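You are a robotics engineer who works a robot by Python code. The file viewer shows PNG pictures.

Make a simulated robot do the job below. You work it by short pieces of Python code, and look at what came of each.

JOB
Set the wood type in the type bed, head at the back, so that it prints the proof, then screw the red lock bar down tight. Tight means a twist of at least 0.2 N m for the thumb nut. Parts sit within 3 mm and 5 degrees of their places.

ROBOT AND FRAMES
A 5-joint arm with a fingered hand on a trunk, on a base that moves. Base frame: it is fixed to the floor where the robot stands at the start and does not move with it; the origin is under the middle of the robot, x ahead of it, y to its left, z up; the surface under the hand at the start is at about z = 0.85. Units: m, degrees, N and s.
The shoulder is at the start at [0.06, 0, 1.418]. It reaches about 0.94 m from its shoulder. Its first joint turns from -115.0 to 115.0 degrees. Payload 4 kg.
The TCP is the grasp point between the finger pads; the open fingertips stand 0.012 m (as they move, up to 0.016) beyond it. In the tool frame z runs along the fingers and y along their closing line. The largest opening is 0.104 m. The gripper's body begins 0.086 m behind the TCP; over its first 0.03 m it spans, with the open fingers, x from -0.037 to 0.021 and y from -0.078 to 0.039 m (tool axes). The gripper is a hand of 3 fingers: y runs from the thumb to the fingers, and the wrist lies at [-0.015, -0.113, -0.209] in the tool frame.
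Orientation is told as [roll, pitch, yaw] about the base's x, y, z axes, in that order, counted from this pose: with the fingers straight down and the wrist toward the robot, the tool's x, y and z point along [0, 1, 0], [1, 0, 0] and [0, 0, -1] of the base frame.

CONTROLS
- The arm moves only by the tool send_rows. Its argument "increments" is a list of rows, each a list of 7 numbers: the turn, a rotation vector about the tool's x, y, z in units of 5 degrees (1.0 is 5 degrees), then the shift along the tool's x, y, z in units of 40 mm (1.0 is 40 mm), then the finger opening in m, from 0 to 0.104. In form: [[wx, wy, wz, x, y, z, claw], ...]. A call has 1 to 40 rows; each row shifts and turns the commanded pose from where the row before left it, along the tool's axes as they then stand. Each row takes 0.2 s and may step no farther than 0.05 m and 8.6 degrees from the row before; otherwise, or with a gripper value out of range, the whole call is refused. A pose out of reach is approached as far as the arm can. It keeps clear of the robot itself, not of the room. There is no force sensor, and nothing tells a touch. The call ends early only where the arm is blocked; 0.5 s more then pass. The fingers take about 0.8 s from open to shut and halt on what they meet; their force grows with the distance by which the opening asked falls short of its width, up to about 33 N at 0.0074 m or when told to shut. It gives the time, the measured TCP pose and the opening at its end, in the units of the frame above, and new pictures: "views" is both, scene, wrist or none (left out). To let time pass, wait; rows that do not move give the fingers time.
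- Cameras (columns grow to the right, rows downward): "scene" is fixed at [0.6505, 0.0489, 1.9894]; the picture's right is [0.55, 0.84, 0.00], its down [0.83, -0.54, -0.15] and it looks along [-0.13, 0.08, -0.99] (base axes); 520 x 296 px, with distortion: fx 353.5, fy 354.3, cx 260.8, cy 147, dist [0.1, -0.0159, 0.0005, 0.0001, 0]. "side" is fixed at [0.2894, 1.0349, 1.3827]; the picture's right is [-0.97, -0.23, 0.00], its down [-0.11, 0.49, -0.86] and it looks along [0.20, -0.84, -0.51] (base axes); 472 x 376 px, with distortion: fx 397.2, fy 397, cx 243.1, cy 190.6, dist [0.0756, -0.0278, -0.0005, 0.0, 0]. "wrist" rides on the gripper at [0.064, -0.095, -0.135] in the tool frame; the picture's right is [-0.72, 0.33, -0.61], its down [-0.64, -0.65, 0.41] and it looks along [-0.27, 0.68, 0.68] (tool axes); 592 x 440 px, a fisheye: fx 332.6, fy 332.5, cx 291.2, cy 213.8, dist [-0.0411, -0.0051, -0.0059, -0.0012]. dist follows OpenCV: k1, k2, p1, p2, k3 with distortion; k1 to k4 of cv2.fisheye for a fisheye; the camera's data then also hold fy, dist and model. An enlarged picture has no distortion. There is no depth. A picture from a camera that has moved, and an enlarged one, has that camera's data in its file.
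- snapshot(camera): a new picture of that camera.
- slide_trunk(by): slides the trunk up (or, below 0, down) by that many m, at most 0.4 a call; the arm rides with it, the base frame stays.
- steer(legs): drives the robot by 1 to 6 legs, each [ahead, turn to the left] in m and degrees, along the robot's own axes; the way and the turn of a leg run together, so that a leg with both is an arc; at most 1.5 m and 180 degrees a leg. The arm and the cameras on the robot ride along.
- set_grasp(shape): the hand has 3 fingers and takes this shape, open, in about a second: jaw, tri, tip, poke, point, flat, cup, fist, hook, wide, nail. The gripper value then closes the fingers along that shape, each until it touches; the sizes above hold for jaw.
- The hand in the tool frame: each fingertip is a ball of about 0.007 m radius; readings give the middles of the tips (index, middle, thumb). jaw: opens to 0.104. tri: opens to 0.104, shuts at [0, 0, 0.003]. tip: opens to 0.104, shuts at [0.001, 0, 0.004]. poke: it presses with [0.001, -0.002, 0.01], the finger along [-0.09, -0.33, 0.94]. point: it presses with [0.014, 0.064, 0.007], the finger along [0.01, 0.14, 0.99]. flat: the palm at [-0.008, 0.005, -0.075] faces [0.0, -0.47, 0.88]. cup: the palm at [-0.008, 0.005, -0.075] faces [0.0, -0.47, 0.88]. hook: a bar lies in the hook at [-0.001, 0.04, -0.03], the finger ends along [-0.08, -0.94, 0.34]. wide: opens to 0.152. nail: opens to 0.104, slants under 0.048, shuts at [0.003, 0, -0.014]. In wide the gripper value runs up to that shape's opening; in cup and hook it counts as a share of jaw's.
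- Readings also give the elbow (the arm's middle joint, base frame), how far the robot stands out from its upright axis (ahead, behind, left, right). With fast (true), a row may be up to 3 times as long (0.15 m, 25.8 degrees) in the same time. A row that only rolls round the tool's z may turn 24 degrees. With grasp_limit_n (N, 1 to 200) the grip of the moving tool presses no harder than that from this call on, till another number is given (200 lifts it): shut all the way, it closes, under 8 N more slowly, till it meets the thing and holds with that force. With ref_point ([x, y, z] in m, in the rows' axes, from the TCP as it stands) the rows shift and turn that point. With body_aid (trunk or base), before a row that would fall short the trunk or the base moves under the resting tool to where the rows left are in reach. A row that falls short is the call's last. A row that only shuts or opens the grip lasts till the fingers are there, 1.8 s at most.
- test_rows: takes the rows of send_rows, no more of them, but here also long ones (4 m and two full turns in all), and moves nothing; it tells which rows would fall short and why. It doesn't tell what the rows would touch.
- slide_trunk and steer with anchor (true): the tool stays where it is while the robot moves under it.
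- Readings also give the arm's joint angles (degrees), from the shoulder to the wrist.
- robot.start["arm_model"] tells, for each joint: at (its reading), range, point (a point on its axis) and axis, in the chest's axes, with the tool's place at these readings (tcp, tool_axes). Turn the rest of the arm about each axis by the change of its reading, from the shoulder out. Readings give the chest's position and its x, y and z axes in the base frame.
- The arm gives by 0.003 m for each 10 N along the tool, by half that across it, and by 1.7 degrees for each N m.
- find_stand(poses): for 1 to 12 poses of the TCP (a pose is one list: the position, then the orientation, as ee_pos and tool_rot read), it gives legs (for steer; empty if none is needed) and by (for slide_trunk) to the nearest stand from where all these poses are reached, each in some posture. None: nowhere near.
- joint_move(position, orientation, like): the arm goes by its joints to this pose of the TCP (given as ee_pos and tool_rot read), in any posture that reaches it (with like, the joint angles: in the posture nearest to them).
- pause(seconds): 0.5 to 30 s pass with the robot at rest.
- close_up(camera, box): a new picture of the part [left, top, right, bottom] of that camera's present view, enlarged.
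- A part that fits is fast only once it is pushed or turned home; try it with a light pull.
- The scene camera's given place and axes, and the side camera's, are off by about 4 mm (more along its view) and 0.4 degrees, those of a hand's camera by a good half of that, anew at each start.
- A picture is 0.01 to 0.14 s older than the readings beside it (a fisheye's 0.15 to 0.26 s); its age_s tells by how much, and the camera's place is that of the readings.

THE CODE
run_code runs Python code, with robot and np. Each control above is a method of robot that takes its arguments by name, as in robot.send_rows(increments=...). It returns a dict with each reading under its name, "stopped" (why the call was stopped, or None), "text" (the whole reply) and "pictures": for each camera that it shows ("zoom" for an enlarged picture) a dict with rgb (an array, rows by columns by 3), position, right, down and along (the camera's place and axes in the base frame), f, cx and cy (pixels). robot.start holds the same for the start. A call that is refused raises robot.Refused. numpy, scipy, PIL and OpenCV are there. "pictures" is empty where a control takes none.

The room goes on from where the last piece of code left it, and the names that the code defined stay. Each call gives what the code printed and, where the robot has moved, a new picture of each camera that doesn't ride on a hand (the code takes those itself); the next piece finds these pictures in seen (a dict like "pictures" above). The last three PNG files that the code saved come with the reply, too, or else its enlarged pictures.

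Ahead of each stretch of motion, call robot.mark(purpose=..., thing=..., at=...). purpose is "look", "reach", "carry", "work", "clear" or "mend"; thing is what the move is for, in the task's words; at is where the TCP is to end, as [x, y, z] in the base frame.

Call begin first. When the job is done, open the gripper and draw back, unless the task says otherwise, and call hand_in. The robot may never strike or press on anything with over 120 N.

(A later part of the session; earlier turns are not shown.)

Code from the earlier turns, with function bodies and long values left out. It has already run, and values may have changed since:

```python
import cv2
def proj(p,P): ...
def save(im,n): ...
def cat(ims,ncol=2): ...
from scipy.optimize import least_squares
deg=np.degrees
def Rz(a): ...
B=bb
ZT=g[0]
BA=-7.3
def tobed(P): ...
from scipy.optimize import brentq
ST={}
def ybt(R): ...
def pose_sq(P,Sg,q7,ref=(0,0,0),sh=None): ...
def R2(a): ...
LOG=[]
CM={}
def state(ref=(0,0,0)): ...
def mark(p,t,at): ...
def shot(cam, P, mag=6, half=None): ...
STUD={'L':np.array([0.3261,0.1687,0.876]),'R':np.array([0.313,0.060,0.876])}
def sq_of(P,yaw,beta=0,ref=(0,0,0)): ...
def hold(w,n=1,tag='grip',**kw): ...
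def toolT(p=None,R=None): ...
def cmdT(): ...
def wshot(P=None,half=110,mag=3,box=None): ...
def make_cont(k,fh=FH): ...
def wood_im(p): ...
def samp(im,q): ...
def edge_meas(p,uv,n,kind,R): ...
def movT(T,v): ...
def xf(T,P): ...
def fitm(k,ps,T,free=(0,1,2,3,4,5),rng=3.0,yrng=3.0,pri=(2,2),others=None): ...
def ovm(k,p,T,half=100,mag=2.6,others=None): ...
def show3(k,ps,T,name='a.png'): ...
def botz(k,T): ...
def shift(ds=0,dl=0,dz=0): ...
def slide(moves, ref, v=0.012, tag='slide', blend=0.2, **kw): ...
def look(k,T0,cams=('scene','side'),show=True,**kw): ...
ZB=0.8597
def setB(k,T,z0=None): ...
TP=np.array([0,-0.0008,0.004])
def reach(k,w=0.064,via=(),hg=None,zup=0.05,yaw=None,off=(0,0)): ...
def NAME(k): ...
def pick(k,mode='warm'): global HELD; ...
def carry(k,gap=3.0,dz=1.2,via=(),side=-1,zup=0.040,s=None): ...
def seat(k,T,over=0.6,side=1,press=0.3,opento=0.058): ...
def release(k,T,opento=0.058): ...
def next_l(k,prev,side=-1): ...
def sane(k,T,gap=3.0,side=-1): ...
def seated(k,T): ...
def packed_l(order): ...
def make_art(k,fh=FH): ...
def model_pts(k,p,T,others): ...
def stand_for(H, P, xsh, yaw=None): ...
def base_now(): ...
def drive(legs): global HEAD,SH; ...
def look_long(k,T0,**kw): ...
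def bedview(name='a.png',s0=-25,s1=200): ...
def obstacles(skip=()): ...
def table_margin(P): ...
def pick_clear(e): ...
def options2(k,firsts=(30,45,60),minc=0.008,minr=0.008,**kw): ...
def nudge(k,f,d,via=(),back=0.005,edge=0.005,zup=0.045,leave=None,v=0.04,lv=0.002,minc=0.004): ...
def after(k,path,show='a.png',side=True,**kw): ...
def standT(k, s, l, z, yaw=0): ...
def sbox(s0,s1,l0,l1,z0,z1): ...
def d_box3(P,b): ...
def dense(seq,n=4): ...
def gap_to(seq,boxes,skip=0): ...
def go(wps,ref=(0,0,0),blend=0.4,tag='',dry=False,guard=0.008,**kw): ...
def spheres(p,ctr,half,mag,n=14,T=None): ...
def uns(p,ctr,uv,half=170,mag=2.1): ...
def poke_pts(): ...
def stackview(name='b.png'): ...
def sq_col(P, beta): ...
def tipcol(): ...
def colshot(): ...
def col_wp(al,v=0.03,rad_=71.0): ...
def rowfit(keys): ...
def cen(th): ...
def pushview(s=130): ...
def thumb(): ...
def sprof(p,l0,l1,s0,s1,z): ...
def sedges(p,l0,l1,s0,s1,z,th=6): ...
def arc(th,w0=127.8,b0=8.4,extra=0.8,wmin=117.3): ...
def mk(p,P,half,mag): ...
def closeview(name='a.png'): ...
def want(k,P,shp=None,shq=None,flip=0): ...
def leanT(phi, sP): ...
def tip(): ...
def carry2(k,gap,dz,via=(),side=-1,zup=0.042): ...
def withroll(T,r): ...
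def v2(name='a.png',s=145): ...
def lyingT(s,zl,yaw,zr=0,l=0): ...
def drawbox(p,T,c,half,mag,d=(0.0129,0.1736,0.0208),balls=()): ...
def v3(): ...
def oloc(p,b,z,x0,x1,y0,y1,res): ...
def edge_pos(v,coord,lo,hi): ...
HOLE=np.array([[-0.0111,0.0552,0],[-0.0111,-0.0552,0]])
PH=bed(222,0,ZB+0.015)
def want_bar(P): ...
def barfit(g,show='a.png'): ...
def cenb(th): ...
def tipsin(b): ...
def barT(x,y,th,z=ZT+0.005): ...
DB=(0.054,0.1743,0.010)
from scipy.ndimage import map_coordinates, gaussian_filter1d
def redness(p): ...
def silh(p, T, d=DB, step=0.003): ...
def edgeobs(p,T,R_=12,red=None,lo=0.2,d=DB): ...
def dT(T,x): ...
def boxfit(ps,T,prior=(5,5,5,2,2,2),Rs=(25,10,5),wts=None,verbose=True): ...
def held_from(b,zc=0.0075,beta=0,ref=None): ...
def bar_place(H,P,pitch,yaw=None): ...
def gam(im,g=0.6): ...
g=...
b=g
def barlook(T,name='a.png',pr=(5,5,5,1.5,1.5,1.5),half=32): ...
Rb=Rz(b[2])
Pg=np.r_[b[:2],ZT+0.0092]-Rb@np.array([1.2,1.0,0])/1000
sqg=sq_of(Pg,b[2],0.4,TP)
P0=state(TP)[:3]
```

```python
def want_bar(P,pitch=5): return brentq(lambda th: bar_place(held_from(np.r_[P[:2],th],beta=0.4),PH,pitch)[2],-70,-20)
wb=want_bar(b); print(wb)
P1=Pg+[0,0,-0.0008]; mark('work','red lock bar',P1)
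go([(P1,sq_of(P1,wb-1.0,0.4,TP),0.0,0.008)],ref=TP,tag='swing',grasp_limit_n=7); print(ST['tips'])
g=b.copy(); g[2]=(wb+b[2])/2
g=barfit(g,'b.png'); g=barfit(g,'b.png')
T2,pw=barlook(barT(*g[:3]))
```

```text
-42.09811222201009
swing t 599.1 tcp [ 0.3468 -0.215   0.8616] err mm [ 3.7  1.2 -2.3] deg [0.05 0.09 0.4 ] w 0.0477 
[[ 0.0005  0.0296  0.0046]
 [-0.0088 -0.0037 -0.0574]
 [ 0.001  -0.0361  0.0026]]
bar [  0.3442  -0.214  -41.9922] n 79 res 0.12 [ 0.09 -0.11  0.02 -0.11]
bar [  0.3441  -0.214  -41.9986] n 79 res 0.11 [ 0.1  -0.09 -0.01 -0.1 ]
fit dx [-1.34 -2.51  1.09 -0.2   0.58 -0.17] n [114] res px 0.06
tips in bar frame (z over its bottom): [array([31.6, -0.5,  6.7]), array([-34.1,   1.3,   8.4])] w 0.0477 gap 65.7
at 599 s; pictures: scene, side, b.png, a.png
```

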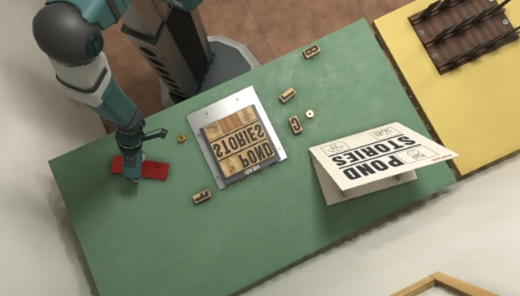

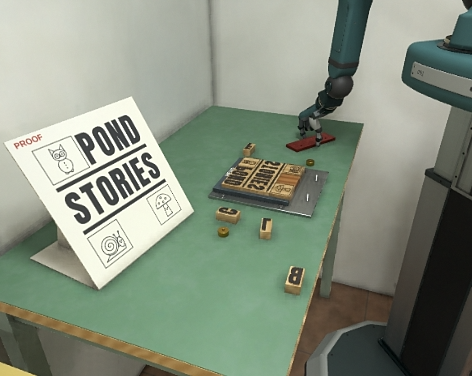

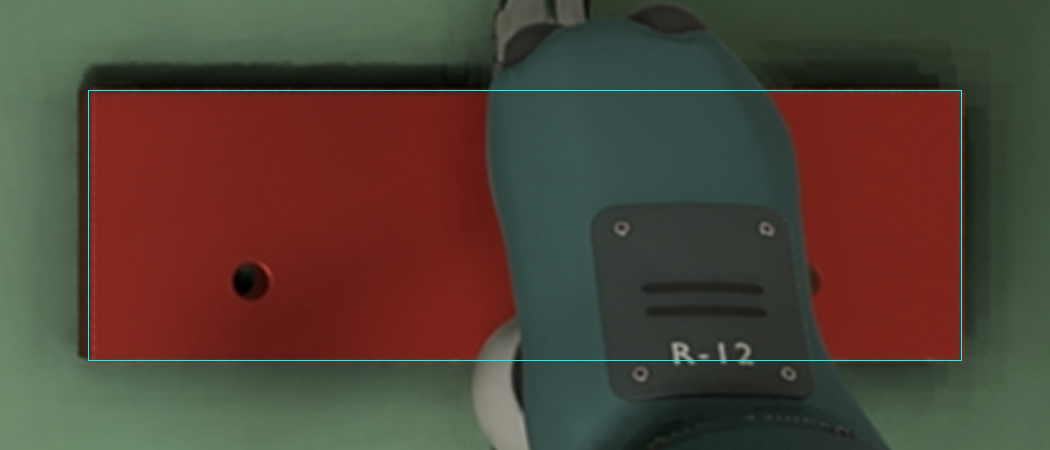

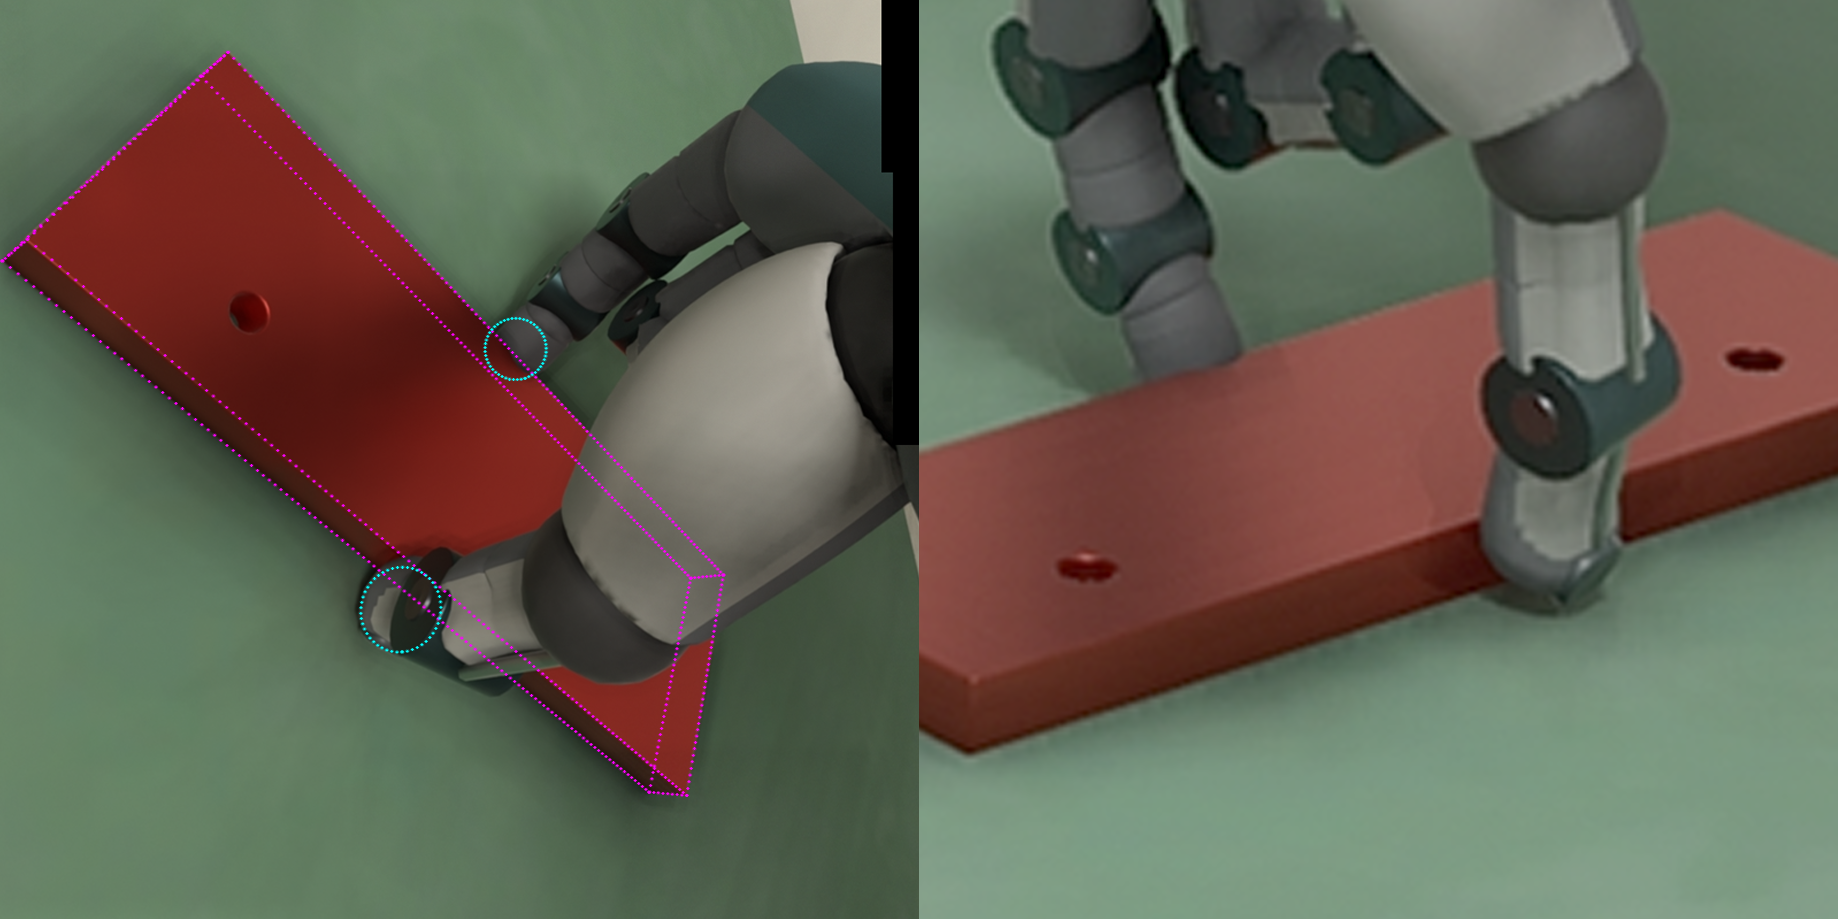

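```python
B['bar']=b=g
P2=P1+[0,0,-0.0025]; mark('reach','red lock bar',P2)
go([(P2,sq_of(P2,wb-0.6,0.9,TP),0.0,0.01)],ref=TP,blend=0.2,tag='sink',grasp_limit_n=5); print(ST['tips'])
hold(0.0,2,grasp_limit_n=12); print(ST['tips'])
T2,pw=barlook(barT(*g[:3]),'b.png'); H0=np.linalg.inv(cmdT())@T2
```

```text
sink t 600.2 tcp [ 0.3471 -0.2151  0.8611] err mm [ 4.   1.1 -0.3] deg [-0.23 -0.33  0.2 ] w 0.0487 
[[ 0.0009  0.0281  0.0024]
 [-0.0088 -0.0037 -0.0574]
 [ 0.0002 -0.0359  0.0031]]
grip t 600.8 tcp [ 0.3476 -0.217   0.8626] err mm [ 4.5 -0.8  1.2] deg [-0.24 -0.05  0.3 ] w 0.0476 
[[-0.0002  0.0281  0.0054]
 [-0.0089 -0.002  -0.058 ]
 [ 0.0015 -0.0346  0.0032]]
fit dx [-1.68 -2.16 -1.27 -0.21  1.34 -0.37] n [114] res px 0.06
tips in bar frame (z over its bottom): [array([30.4, -1.4,  6.1]), array([-32.3,   1. ,   7.5])] w 0.0476 gap 62.7
at 601 s; pictures: scene, side, b.png
```

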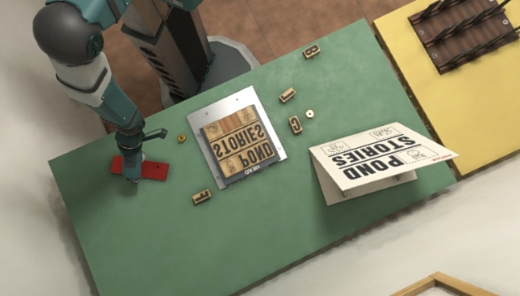

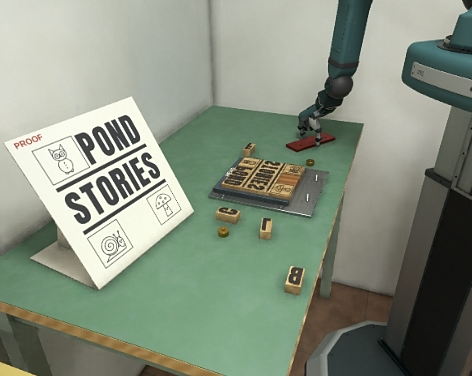

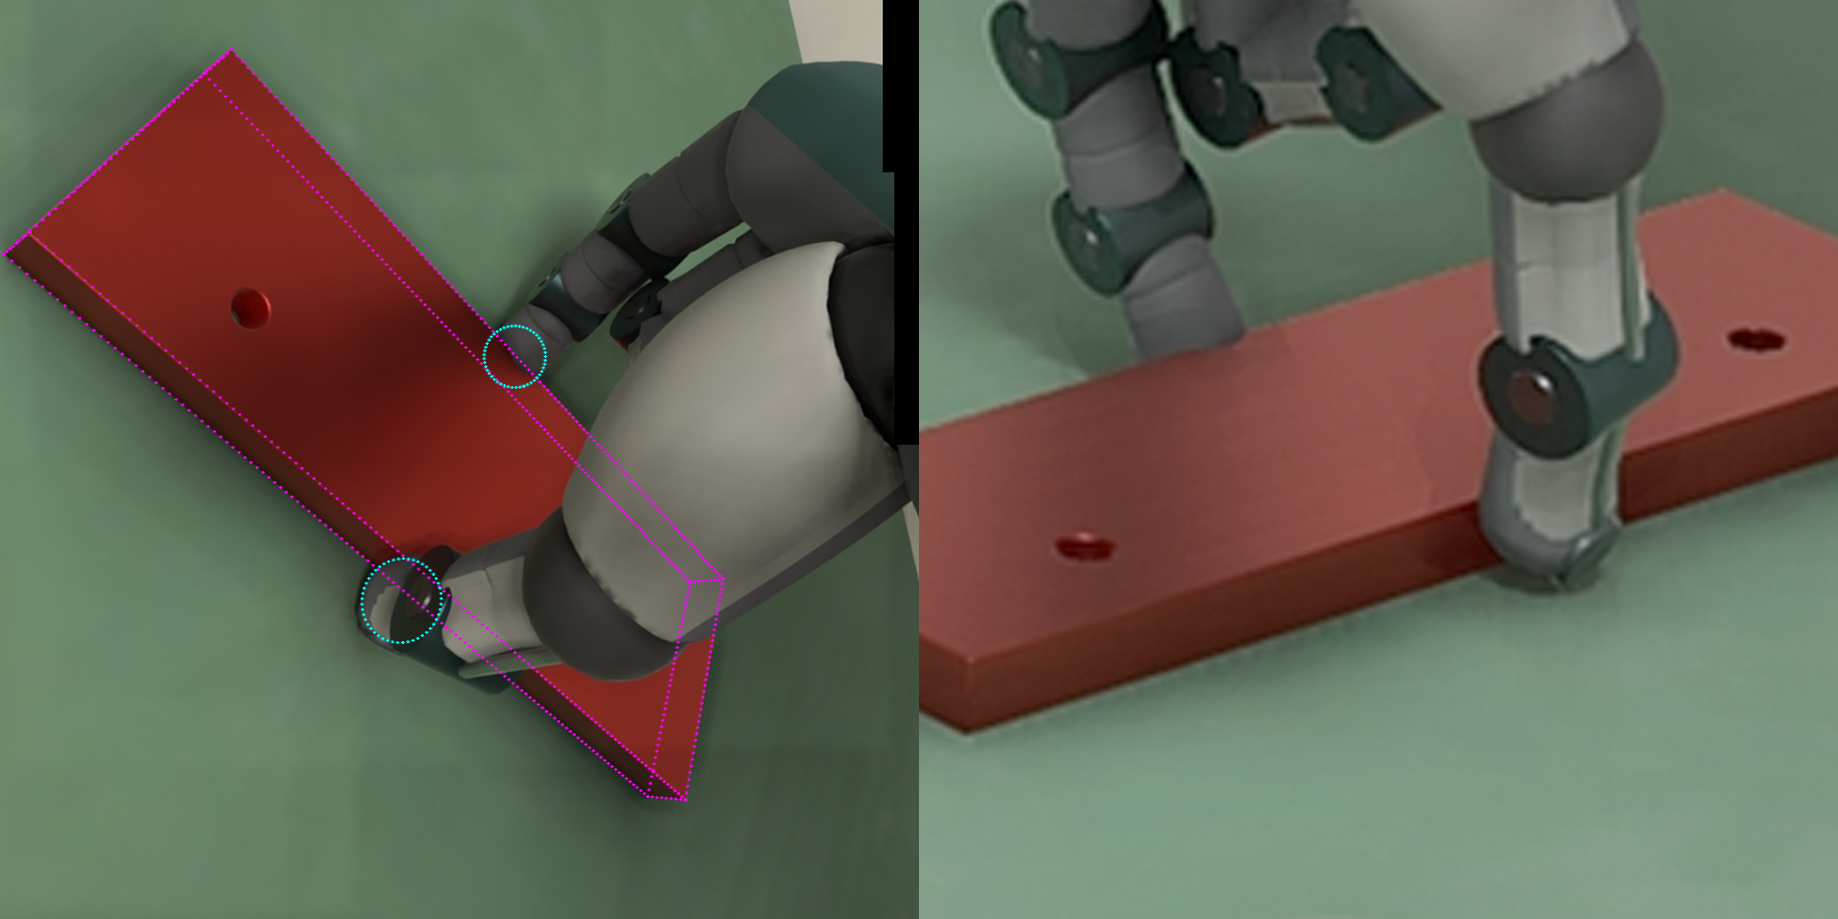

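```python
mark('carry','red lock bar',PH+[0,0,0.01])
slide([(0,0,9)],TP,v=0.012,tag='lift',blend=0.3); print(ST['tips'])
T2,pw=barlook(dT(cmdT()@H0,[0,0,2.4,0,0,0]),pr=(5,5,5,3,3,3)); H1=np.linalg.inv(cmdT())@T2
print('bar z',(T2[2,3]-ZT-0.005)*1000,'pitch',deg(np.arcsin(T2[2,0])),'roll',deg(np.arcsin(T2[2,1])))
```

```text
lift t 602.2 tcp [ 0.3452 -0.2164  0.866 ] err mm [ 2.1 -0.2 -4.4] deg [0.24 0.18 0.2 ] w 0.0471 
[[-0.0002  0.0281  0.0054]
 [-0.0088 -0.0029 -0.0587]
 [ 0.0015 -0.0346  0.0032]]
fit dx [ 0.34 -0.04 -2.89  1.23 -0.19 -0.22] n [112] res px 0.03
tips in bar frame (z over its bottom): [array([30.1, -1.2,  6.5]), array([-32.6,   1. ,   8.1])] w 0.0471 gap 62.7
bar z 7.231909382934836 pitch -1.1524087397809304 roll 1.0063879190900924
at 602 s; pictures: scene, side, a.png
```

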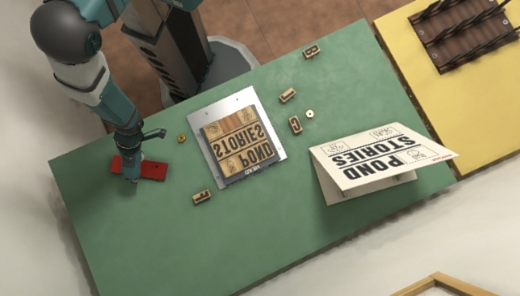

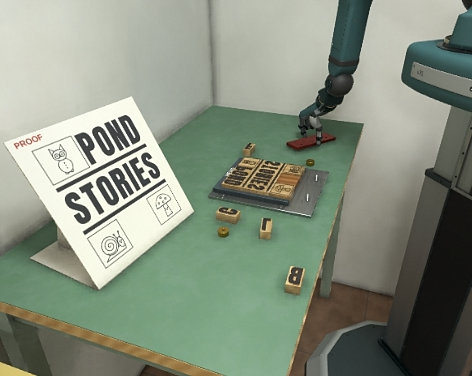

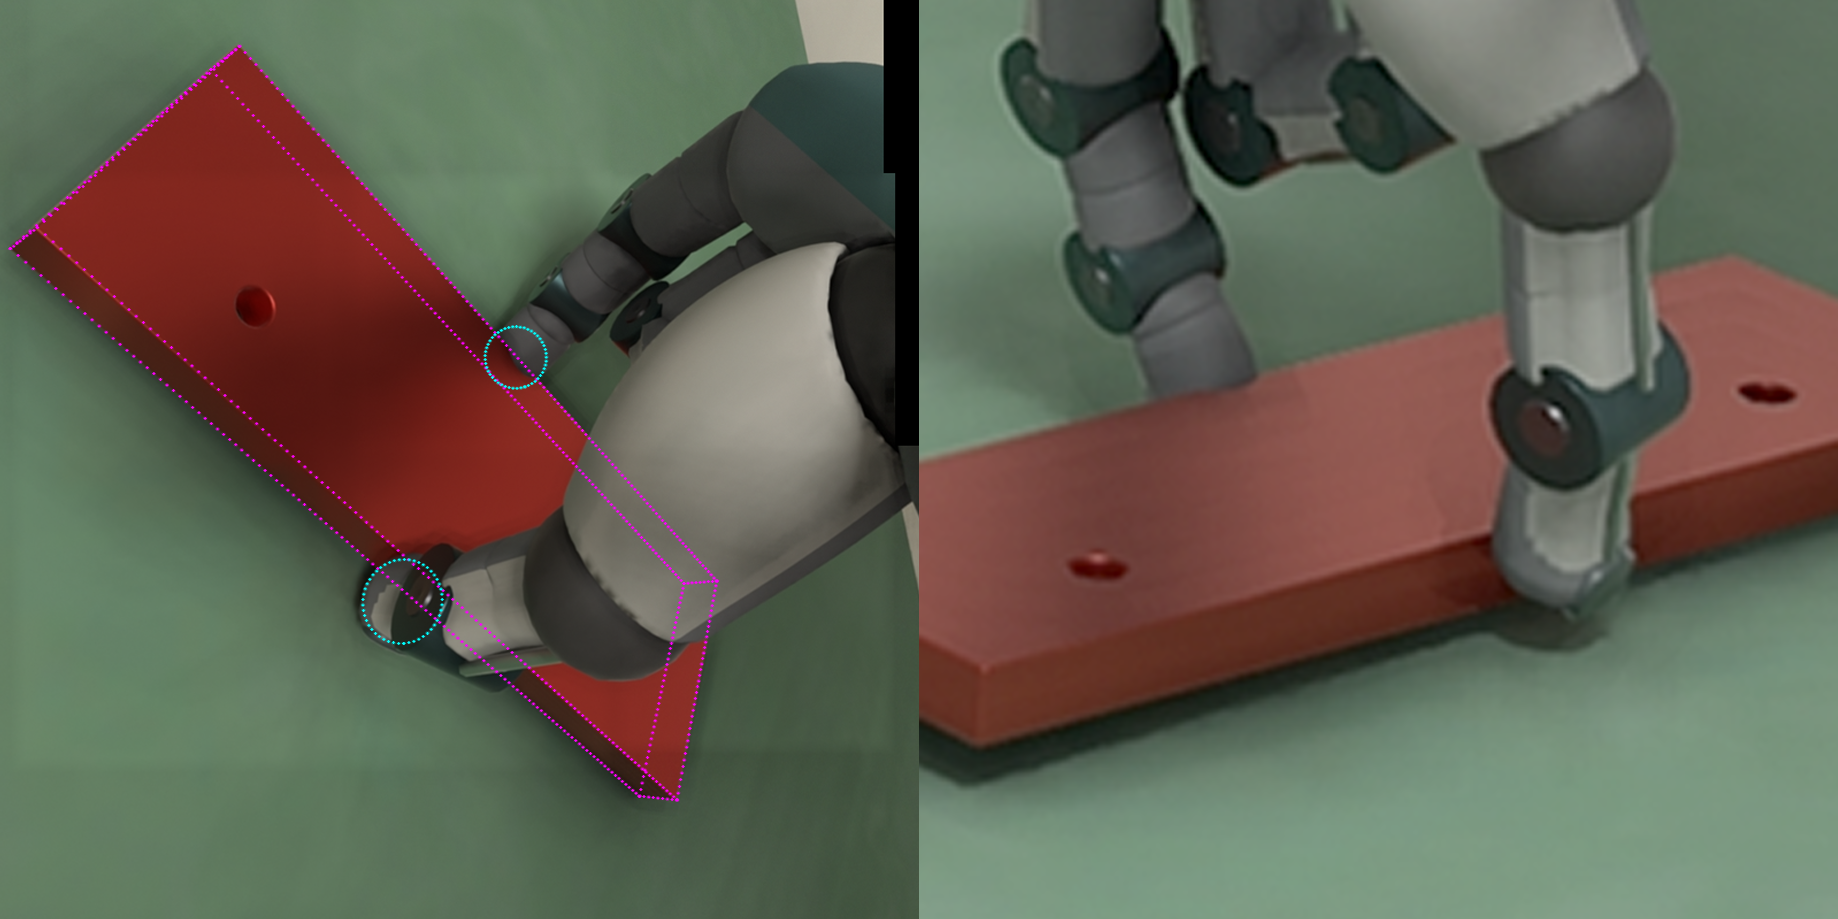

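```python
P0=state(TP); Pn=P0[:3]+np.array([0,0.012,0.026])
go([(P0[:3]+[0,0,0.012],None,None,0.02),(Pn,None,None,0.03)],ref=TP,tag='lift'); print(ST['tips'])
T2,pw=barlook(cmdT()@H1,pr=(5,5,5,5,5,5)); H2=np.linalg.inv(cmdT())@T2
print('bar z',(T2[2,3]-ZT-0.005)*1000,'pitch',deg(np.arcsin(T2[2,0])),'roll',deg(np.arcsin(T2[2,1])))
```

```text
lift t 604.4 tcp [ 0.3456 -0.2035  0.8919] err mm [ 2.5  0.7 -4.5] deg [0.25 0.05 0.12] w 0.0471 
[[-0.0002  0.0281  0.0054]
 [-0.0088 -0.0029 -0.0587]
 [ 0.0015 -0.0346  0.0032]]
fit dx [ 0.14 -0.15 -0.23  1.85 -0.07  0.  ] n [114] res px 0.04
tips in bar frame (z over its bottom): [array([30. , -1. ,  6.7]), array([-32.7,   1.3,   8.3])] w 0.0471 gap 62.7
bar z 33.00140927395546 pitch -1.085433467456168 roll 2.8591434558118123
at 604 s; pictures: scene, side, a.png
```

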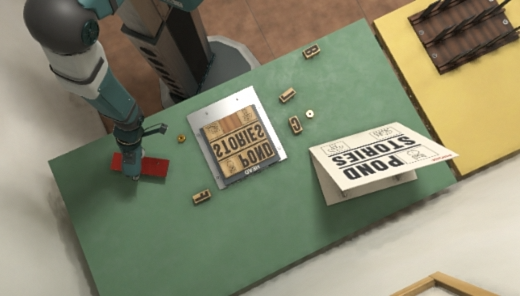

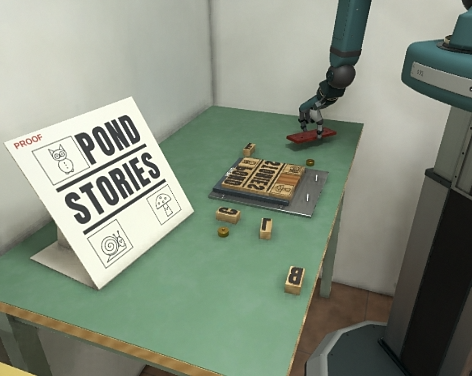

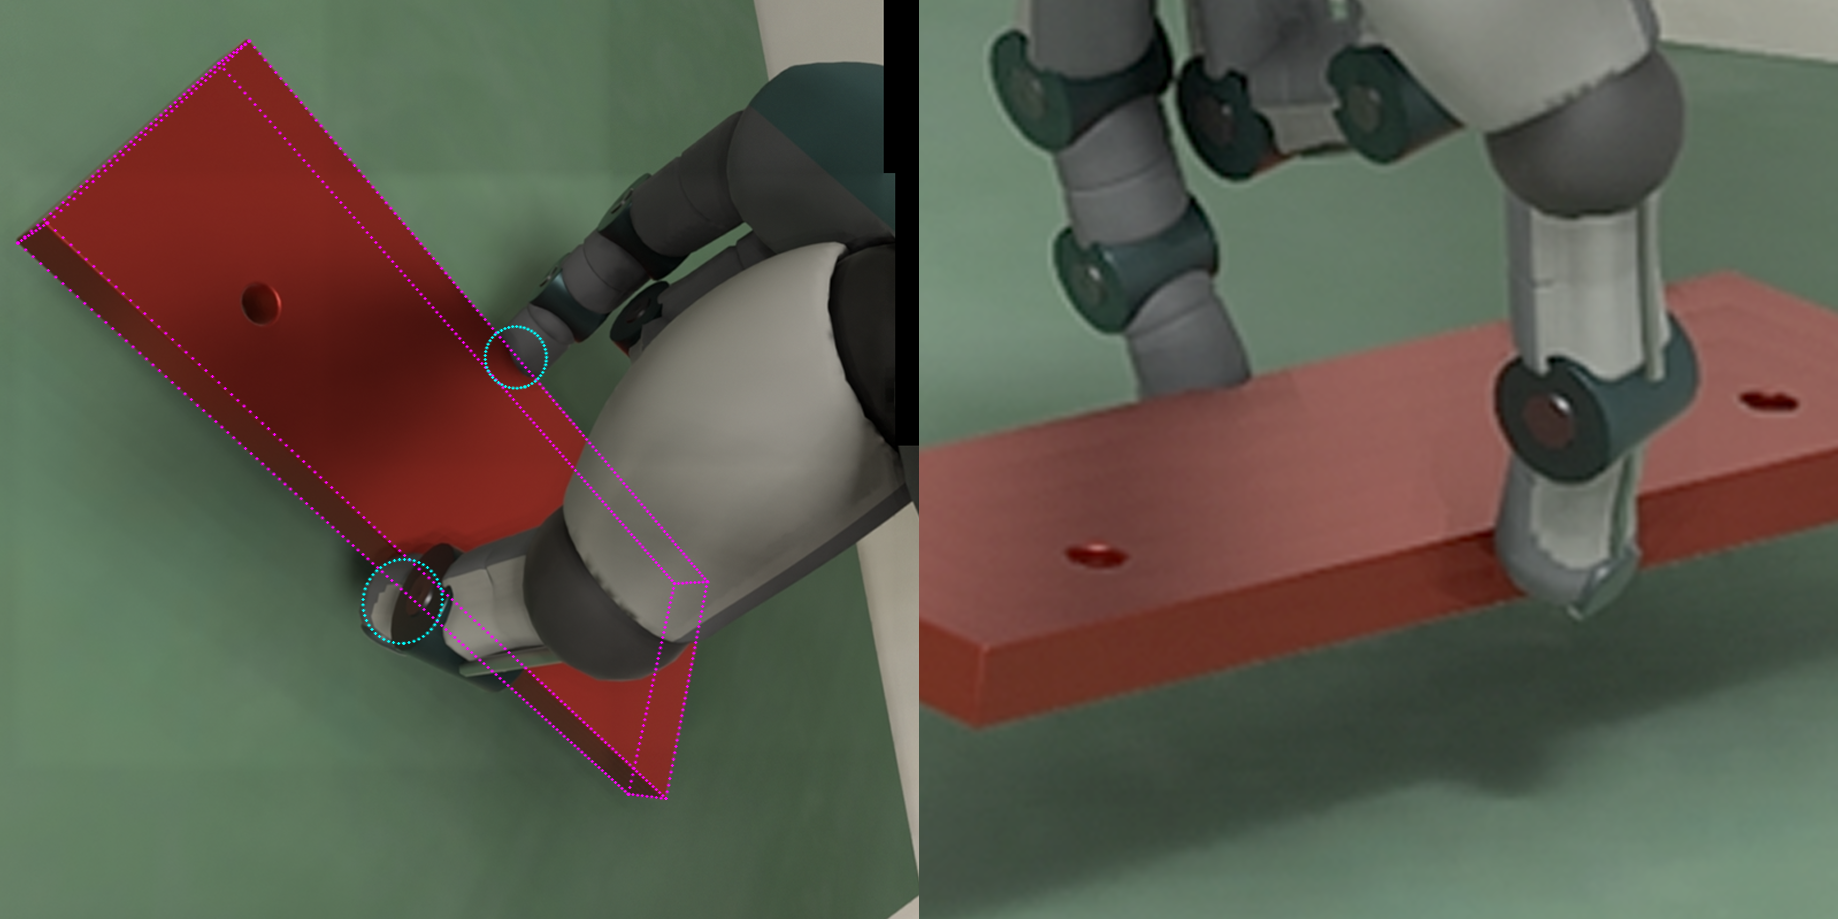

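```python
def leveled(H,P,pitch,yaw=None):
    Hl=H.copy(); pv=np.eye(4); pv[2,3]=0.0025
    for _ in range(3):
        ref,sq,ro=bar_place(Hl,P,pitch,yaw); Hl=Hl@pv@dT(np.eye(4),[0,0,0,-ro,0,0])@np.linalg.inv(pv)
    return (Hl,)+bar_place(Hl,P,pitch,yaw)
SM=(STUD['L2']+STUD['R2'])/2; a_=STUD['L2']-STUD['R2']; SYAW=deg(np.arctan2(-a_[0],a_[1])); print(tobed(SM),SYAW,BA)
Prest=SM+shift(5.5,0,0.8)
Hl,refB,sqB,ro=leveled(H2,Prest,5,SYAW); print(refB,sqB,ro,bar_place(H2,Prest,5,SYAW)[2])
s0=state(refB); print(s0)
zc=0.9005
wps=[(np.r_[s0[:2]+(Prest[:2]-s0[:2])*0.15,zc],s0[3:5]+(sqB-s0[3:5])*0.15,None,0.11),(np.r_[Prest[:2],zc],sqB,None,0.16),(Prest+[0,0,0.007],sqB,None,0.05),(Prest,sqB,None,0.018)]
seq=go(wps,ref=refB,blend=0.6,dry=True)
Cb=np.array([[x,y,-0.005] for x in(-.027,.027) for y in(-.087,.087)])
for p_,R_,w_ in seq:
    Cw=xf(toolT(p_,R_)@H2,Cb); print(np.round([tobed(c)[:2] for c in Cw[[1,3,2]]]).tolist(),((Cw[:,2]-ZB)*1000).round(1))
```

```text
[ 2.22019968e+02 -2.07803118e-01] -7.511987882859505 -7.5377550202160695
[ 0.00183805 -0.01299305  0.01168297] [136.71324101 -15.17794661] -0.00016600452947943103 2.208687143928952
[  0.33322536  -0.19548487   0.88479907 142.81411398 -16.10797492
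   0.        ]
clear card/wall/camera [0.281 0.446 0.127] rows 18
[ 54.  61. 111. -80. -16.] [ 89.  75. 144. -32. -15.]
[[129.0, -219.0], [85.0, -250.0], [182.0, -393.0]] [22.2 30.9 21.3 29.9]
[[132.0, -210.0], [87.0, -240.0], [183.0, -384.0]] [25.4 34.  24.6 33.2]
[[137.0, -193.0], [91.0, -222.0], [185.0, -369.0]] [30.  38.5 29.5 38. ]
[[144.0, -170.0], [97.0, -198.0], [187.0, -347.0]] [34.1 42.4 34.1 42.3]
[[152.0, -143.0], [105.0, -170.0], [189.0, -321.0]] [36.3 44.4 36.7 44.8]
[[161.0, -114.0], [113.0, -138.0], [191.0, -293.0]] [36.6 44.5 37.6 45.4]
[[171.0, -84.0], [122.0, -106.0], [193.0, -265.0]] [36.5 44.2 38.  45.7]
[[182.0, -54.0], [131.0, -73.0], [194.0, -236.0]] [36.5 43.9 38.5 46. ]
[[193.0, -24.0], [142.0, -41.0], [194.0, -207.0]] [36.4 43.6 39.  46.2]
[[205.0, 5.0], [153.0, -8.0], [194.0, -177.0]] [36.4 43.4 39.5 46.5]
[[218.0, 34.0], [165.0, 25.0], [193.0, -147.0]] [36.3 43.1 40.  46.8]
[[230.0, 60.0], [176.0, 55.0], [191.0, -118.0]] [35.4 42.1 39.6 46.2]
[[239.0, 77.0], [185.0, 75.0], [190.0, -99.0]] [31.8 38.3 36.3 42.8]
[[243.0, 86.0], [189.0, 86.0], [189.0, -88.0]] [26.7 33.1 31.4 37.8]
[[244.0, 87.0], [190.0, 87.0], [189.0, -87.0]] [20.9 27.3 25.6 32. ]
[[244.0, 87.0], [190.0, 87.0], [189.0, -87.0]] [17.2 23.6 21.9 28.3]
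[[244.0, 87.0], [190.0, 87.0], [189.0, -87.0]] [15.5 22.  20.3 26.7]
[[244.0, 87.0], [190.0, 87.0], [189.0, -87.0]] [14.9 21.4 19.7 26.1]
at 604 s; pictures: none, as the robot has not moved
```

```python
mark('carry','red lock bar',seq[-1][0])
go(wps,ref=refB,blend=0.6,tag='carry bar'); print(ST['tips'])
T2,pw=barlook(cmdT()@Hl,pr=(5,5,5,5,5,5),half=38); H3=np.linalg.inv(cmdT())@T2
def barrep(T):
    for nm,h,sk in(('L',HOLE[0],'L2'),('R',HOLE[1],'R2')):
        q=xf(T,(h+[0,0,-0.005])[None])[0]; print(nm,'hole - stud (s,l,z)',(tobed(q)-tobed(STUD[sk])).round(2),((q[2]-STUD[sk][2])*1000).round(2))
    print('pitch',deg(np.arcsin(T[2,0])).round(2),'roll',deg(np.arcsin(T[2,1])).round(2),'yaw',(deg(np.arctan2(-T[0,1],T[1,1]))-SYAW).round(2))
barrep(T2)
```

```text
carry bar t 608.2 tcp [0.3238 0.1133 0.8915] err mm [ 1.6  0.9 -0.7] deg [ 0.52  0.22 -0.05] w 0.0471 
[[-0.0002  0.0281  0.0054]
 [-0.0088 -0.0029 -0.0587]
 [ 0.0015 -0.0346  0.0032]]
fit dx [ 0.15  0.28 -0.63  1.02 -0.22 -0.17] n [83] res px 0.07
tips in bar frame (z over its bottom): [array([29.8, -1.1,  7.2]), array([-32.9,   0.9,   9.1])] w 0.0471 gap 62.7
L hole - stud (s,l,z) [5.2  0.45] 1.27
R hole - stud (s,l,z) [5.35 0.36] -0.98
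pitch 5.22 roll 1.03 yaw -0.08
at 608 s; pictures: scene, side, a.png
```

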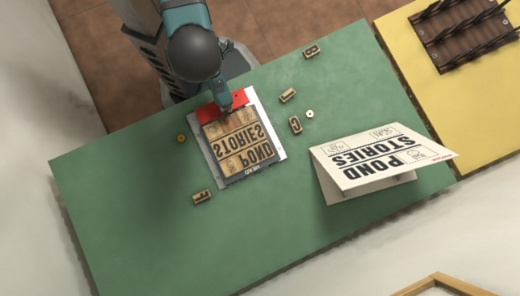

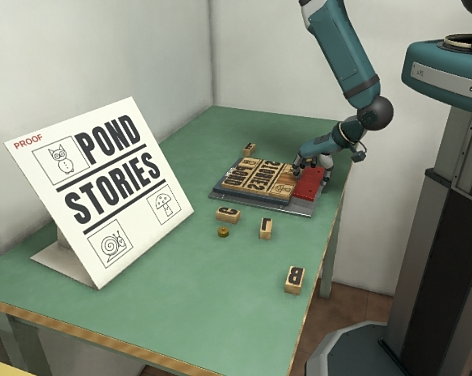

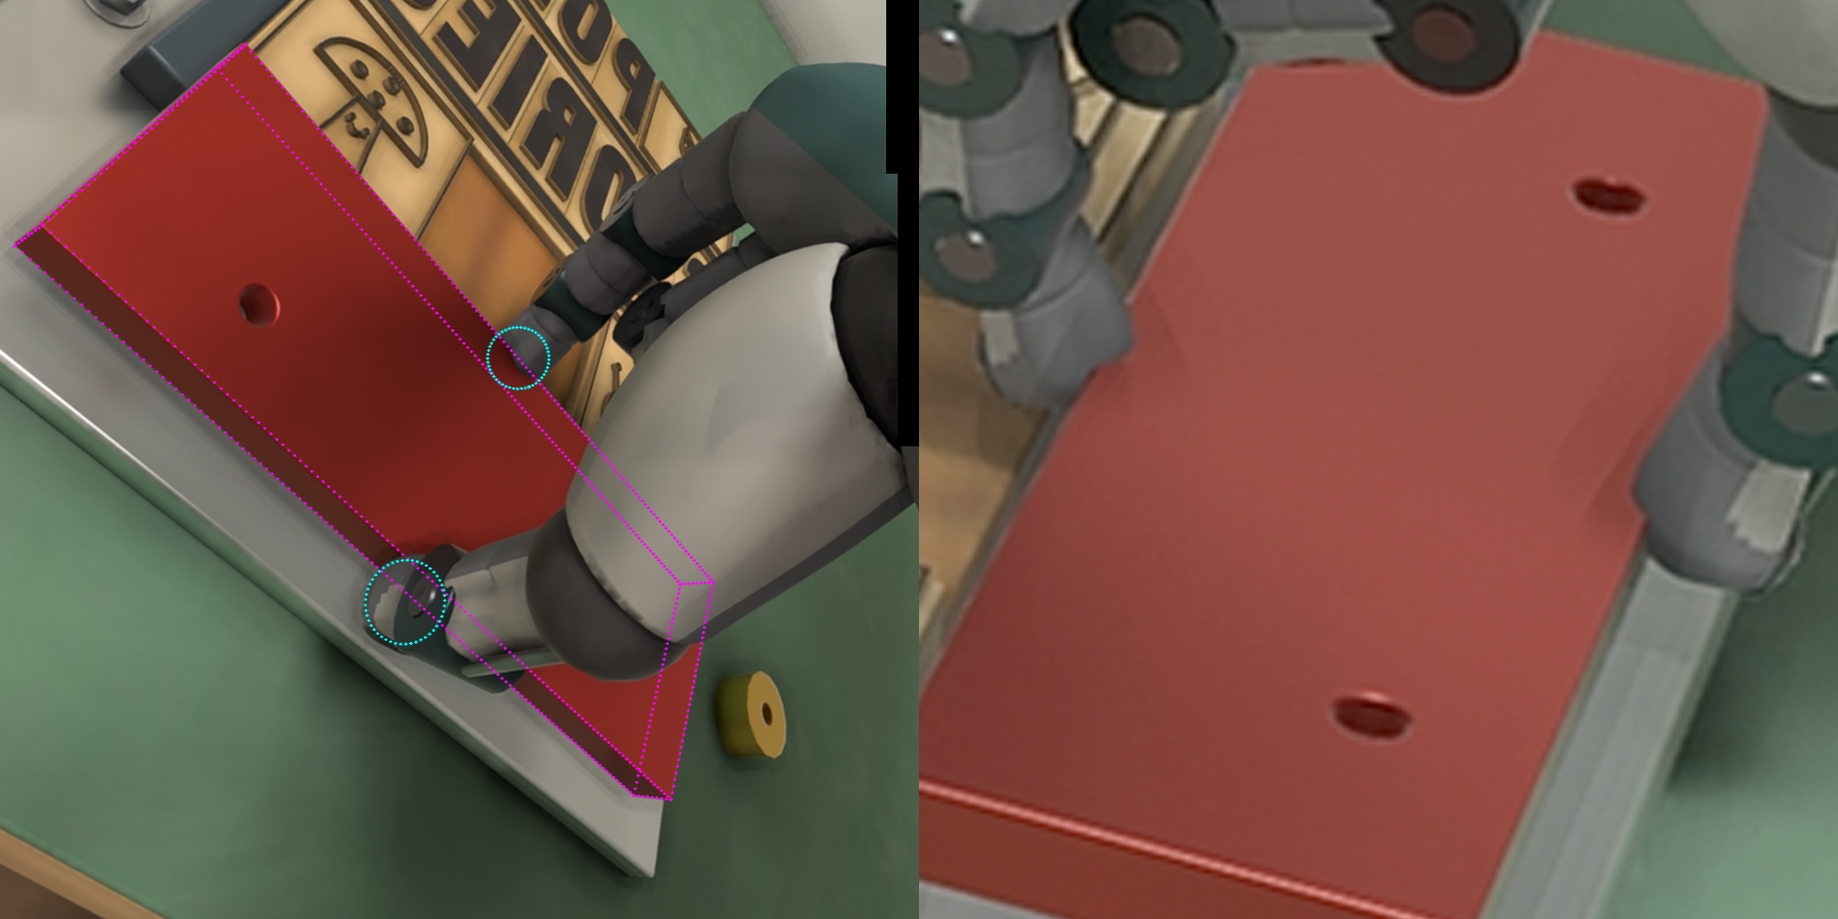

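```python
sc=shot('scene',T2[:3,3],half=38); sd=shot('side',T2[:3,3],half=48)
def holes_img(p,T,mag=14,half=22,gm=0.7):
    out=[]
    for h,sk in((HOLE[0],'L2'),(HOLE[1],'R2')):
        c=xf(T,(h+[0,0,0.005])[None])[0]; q=dict(p); q['rgb']=gam(p['rgb'].astype(float),gm); im,M=mk(q,c,half,mag)
        for t in np.linspace(0,2*np.pi,24,endpoint=False):
            e=np.array([np.cos(t),np.sin(t),0])
            for P,col in((xf(T,(h+[0,0,0.005]+0.00365*e)[None])[0],(0,255,255)),(STUD[sk]+0.003*e,(255,255,0))):
                u=proj(p,P)*mag+M[:,2]; cv2.circle(im,(int(u[0]*8),int(u[1]*8)),10,col,-1,cv2.LINE_AA,3)
        out.append(im)
    return out
save(cat([drawbox(sc,T2,T2[:3,3],220,2.1,d=DB),drawbox(sd,T2,T2[:3,3],220,2.1,d=DB)],2),'a.png')
save(cat(holes_img(sc,T2,mag=14,half=17)+holes_img(sd,T2,mag=14,half=17),4),'b.png')
```

```text
at 608 s; pictures: a.png, b.png
```

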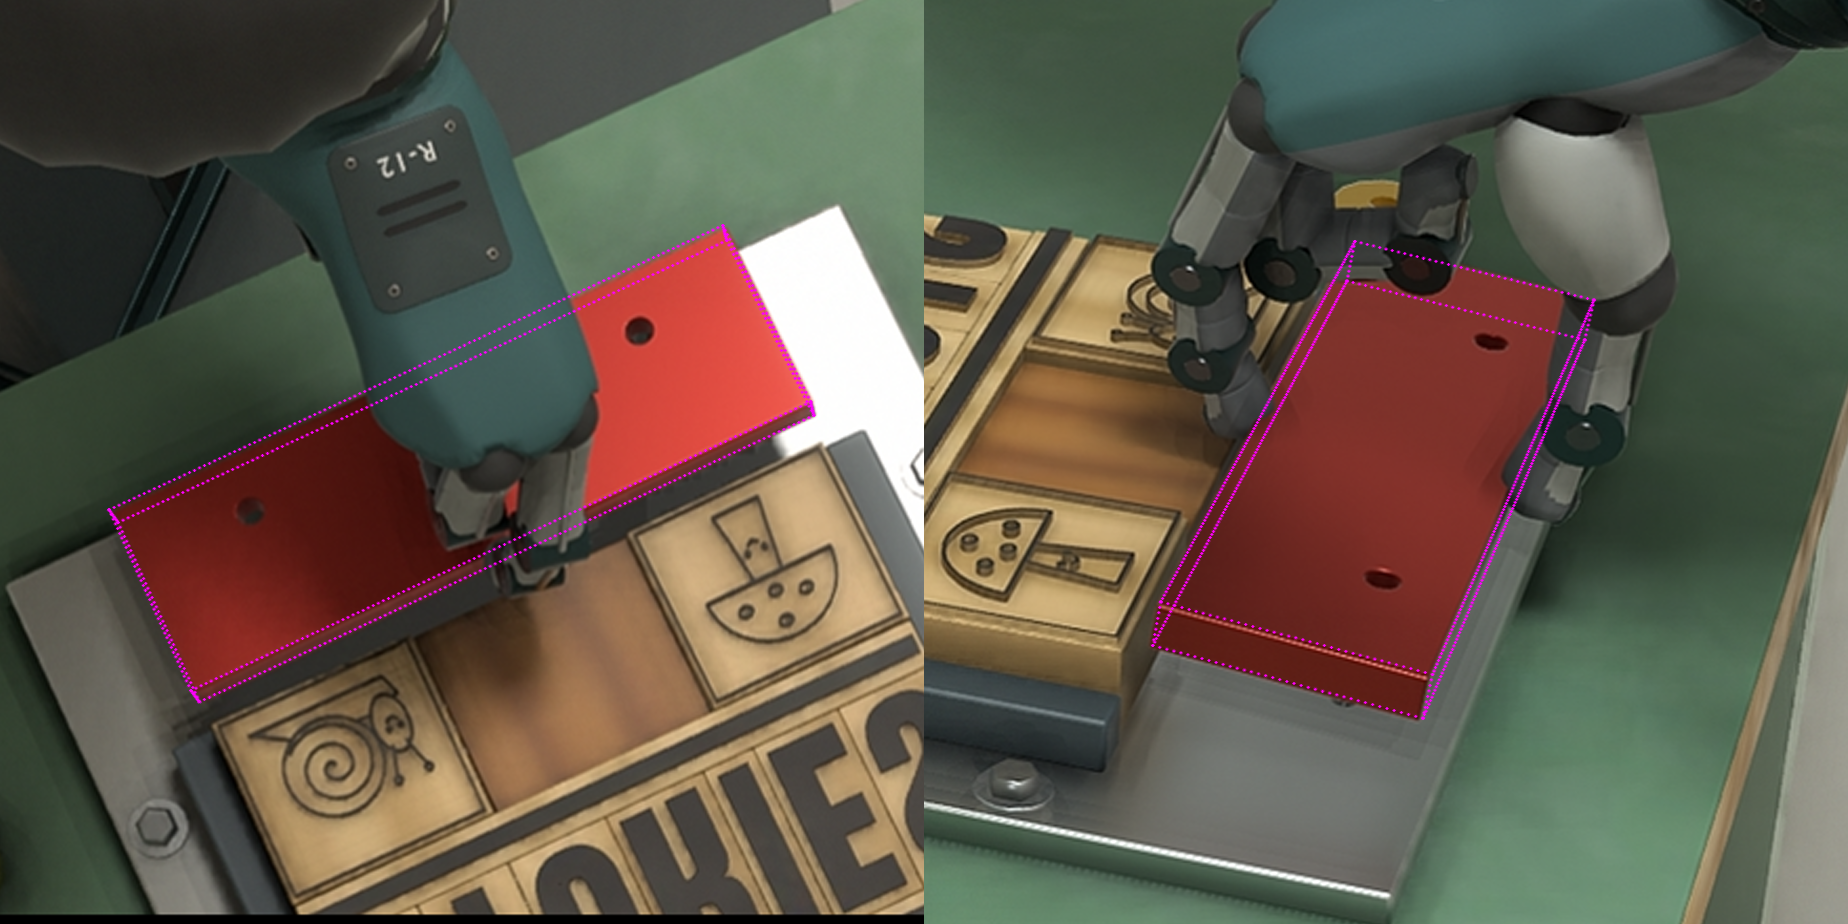

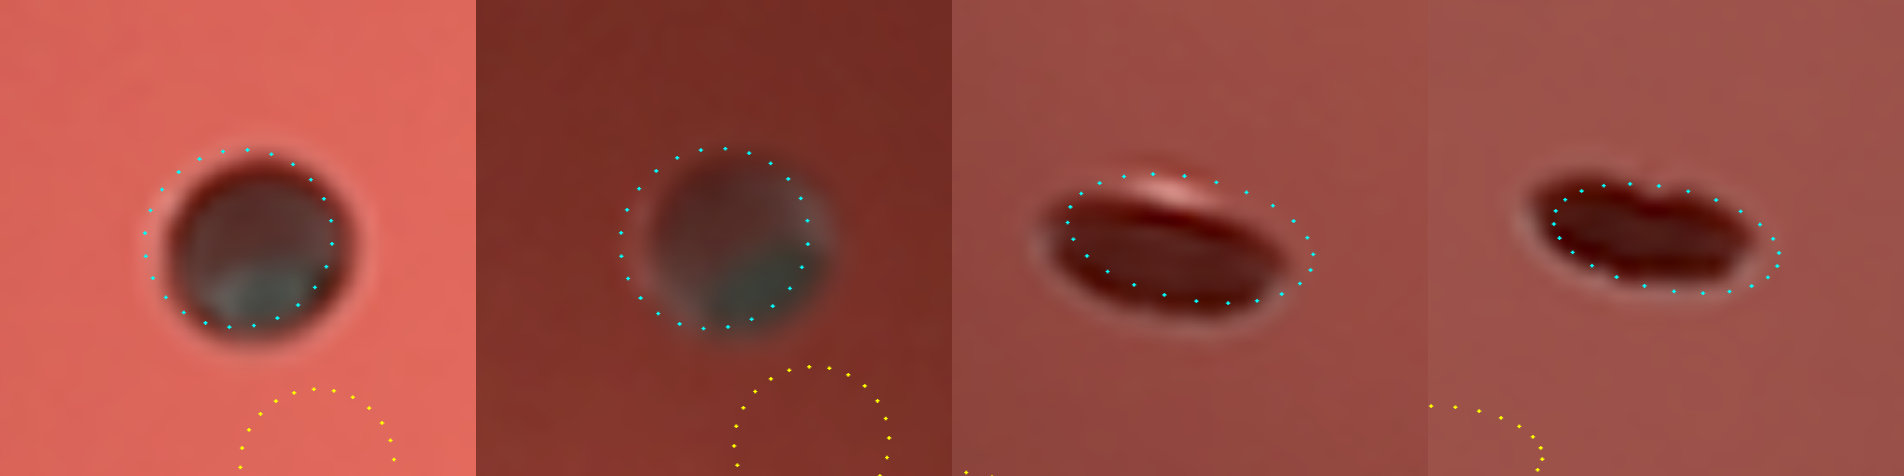

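```python
obs={'L':((260,249),(213,250)),'R':((262,245),(212,229))}
HT={}
for nm,h,sk in(('L',HOLE[0],'L2'),('R',HOLE[1],'R2')):
    c=xf(T2,(h+[0,0,0.005])[None])[0]; us=[proj(p,c)+(np.array(o)-238)/14 for p,o in zip((sc,sd),obs[nm])]
    r=least_squares(lambda x:np.concatenate([proj(p,c+x/1000)-u for p,u in zip((sc,sd),us)]),np.zeros(3)); top=c+r.x/1000; bot=top-0.010*T2[:3,2]; HT[nm]=bot
    print(nm,'res',r.fun.round(2),'lower mouth - stud',(tobed(bot)-tobed(STUD[sk])).round(2),((bot[2]-STUD[sk][2])*1000).round(2))
print(np.linalg.norm(HT['L']-HT['R']),np.linalg.norm(STUD['L2']-STUD['R2']))
```

```text
L res [-0.07 -0.08 -0.08  0.02] lower mouth - stud [4.56 1.03] 1.04
R res [-0.04 -0.05 -0.05  0.01] lower mouth - stud [4.57 1.09] -0.44
0.11024616709956125 0.11029661186112369
at 608 s; pictures: none, as the robot has not moved
```

```python
def hole_c(p,c,r=0.00365,T=None):
    # centre of a hole's top rim in a picture, by radial edge search
    im=cv2.GaussianBlur(p['rgb'][...,0].astype(np.float32),(0,0),0.5); ts=np.linspace(0,2*np.pi,48,endpoint=False); u0=proj(p,c)
    ring=proj(p,c+r*(np.cos(ts)[:,None]*T[:3,0]+np.sin(ts)[:,None]*T[:3,1]))-u0
    best=[]
    for dx in np.arange(-7,7.1,0.25):
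        for dy in np.arange(-7,7.1,0.25):
            a=u0+[dx,dy]+ring*1.17; b_=u0+[dx,dy]+ring*0.8
            best.append((np.mean(np.log(map_coordinates(im,a.T[::-1],order=1)+3)-np.log(map_coordinates(im,b_.T[::-1],order=1)+3)),dx,dy))
    return u0+np.array(max(best)[1:])
def holes(T,show='b.png'):
    sc=shot('scene',T[:3,3],half=38); sd=shot('side',T[:3,3],half=48); out={}
    for nm,h,sk in(('L',HOLE[0],'L2'),('R',HOLE[1],'R2')):
        c=xf(T,(h+[0,0,0.005])[None])[0]; us=[hole_c(p,c,T=T) for p in(sc,sd)]
        r=least_squares(lambda x:np.concatenate([proj(p,c+x/1000)-u for p,u in zip((sc,sd),us)]),np.zeros(3)); bot=c+r.x/1000-0.010*T[:3,2]; out[nm]=bot
        print(nm,'res',np.abs(r.fun).max().round(2),'lower mouth - stud',(tobed(bot)-tobed(STUD[sk])).round(2),((bot[2]-STUD[sk][2])*1000).round(2))
    save(cat(holes_img(sc,T,mag=14,half=17)+holes_img(sd,T,mag=14,half=17),4),show); return out,sc,sd
_=holes(T2)
def bslide(moves,v=0.008,tag='slide',**kw):
    P=state(refB)[:3]; w=[]
    for m in moves:
        P=P+shift(*m[:3]); w.append((P,bar_place(Hl,P,m[3] if len(m)>3 else 5,SYAW)[1],None,v))
    return go(w,ref=refB,blend=0.2,tag=tag,**kw)
mark('work','red lock bar',CM['p']+shift(-4.6,-1,-3))
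bslide([(-1.8,-1.3,-2.2),(-3.0,0,-0.8)])
T2,pw=barlook(cmdT()@H3,pr=(5,5,5,5,5,5),half=38); H3=np.linalg.inv(cmdT())@T2; barrep(T2)
_=holes(T2)
```

```text
L res 0.01 lower mouth - stud [4.52 0.98] 0.7
R res 0.01 lower mouth - stud [4.55 1.29] -0.29
slide t 609.4 tcp [0.3275 0.1093 0.8904] err mm [ 0.7 -1.2  1.2] deg [ 0.48  0.43 -0.15] w 0.0471 
fit dx [-0.24  0.19  1.13 -1.87  0.91 -0.07] n [83] res px 0.02
tips in bar frame (z over its bottom): [array([30.1, -1.3,  6.5]), array([-33. ,  -1.3,   9. ])] w 0.0471 gap 63.0
L hole - stud (s,l,z) [ 0.62 -0.83] -2.28
R hole - stud (s,l,z) [ 1.21 -0.92] -0.87
pitch 4.31 roll -0.87 yaw -0.3
L res 0.2 lower mouth - stud [ 2.15 -0.6 ] -0.13
R res 0.08 lower mouth - stud [ 2.08 -0.37] -0.18
at 609 s; pictures: scene, side, a.png, b.png
```

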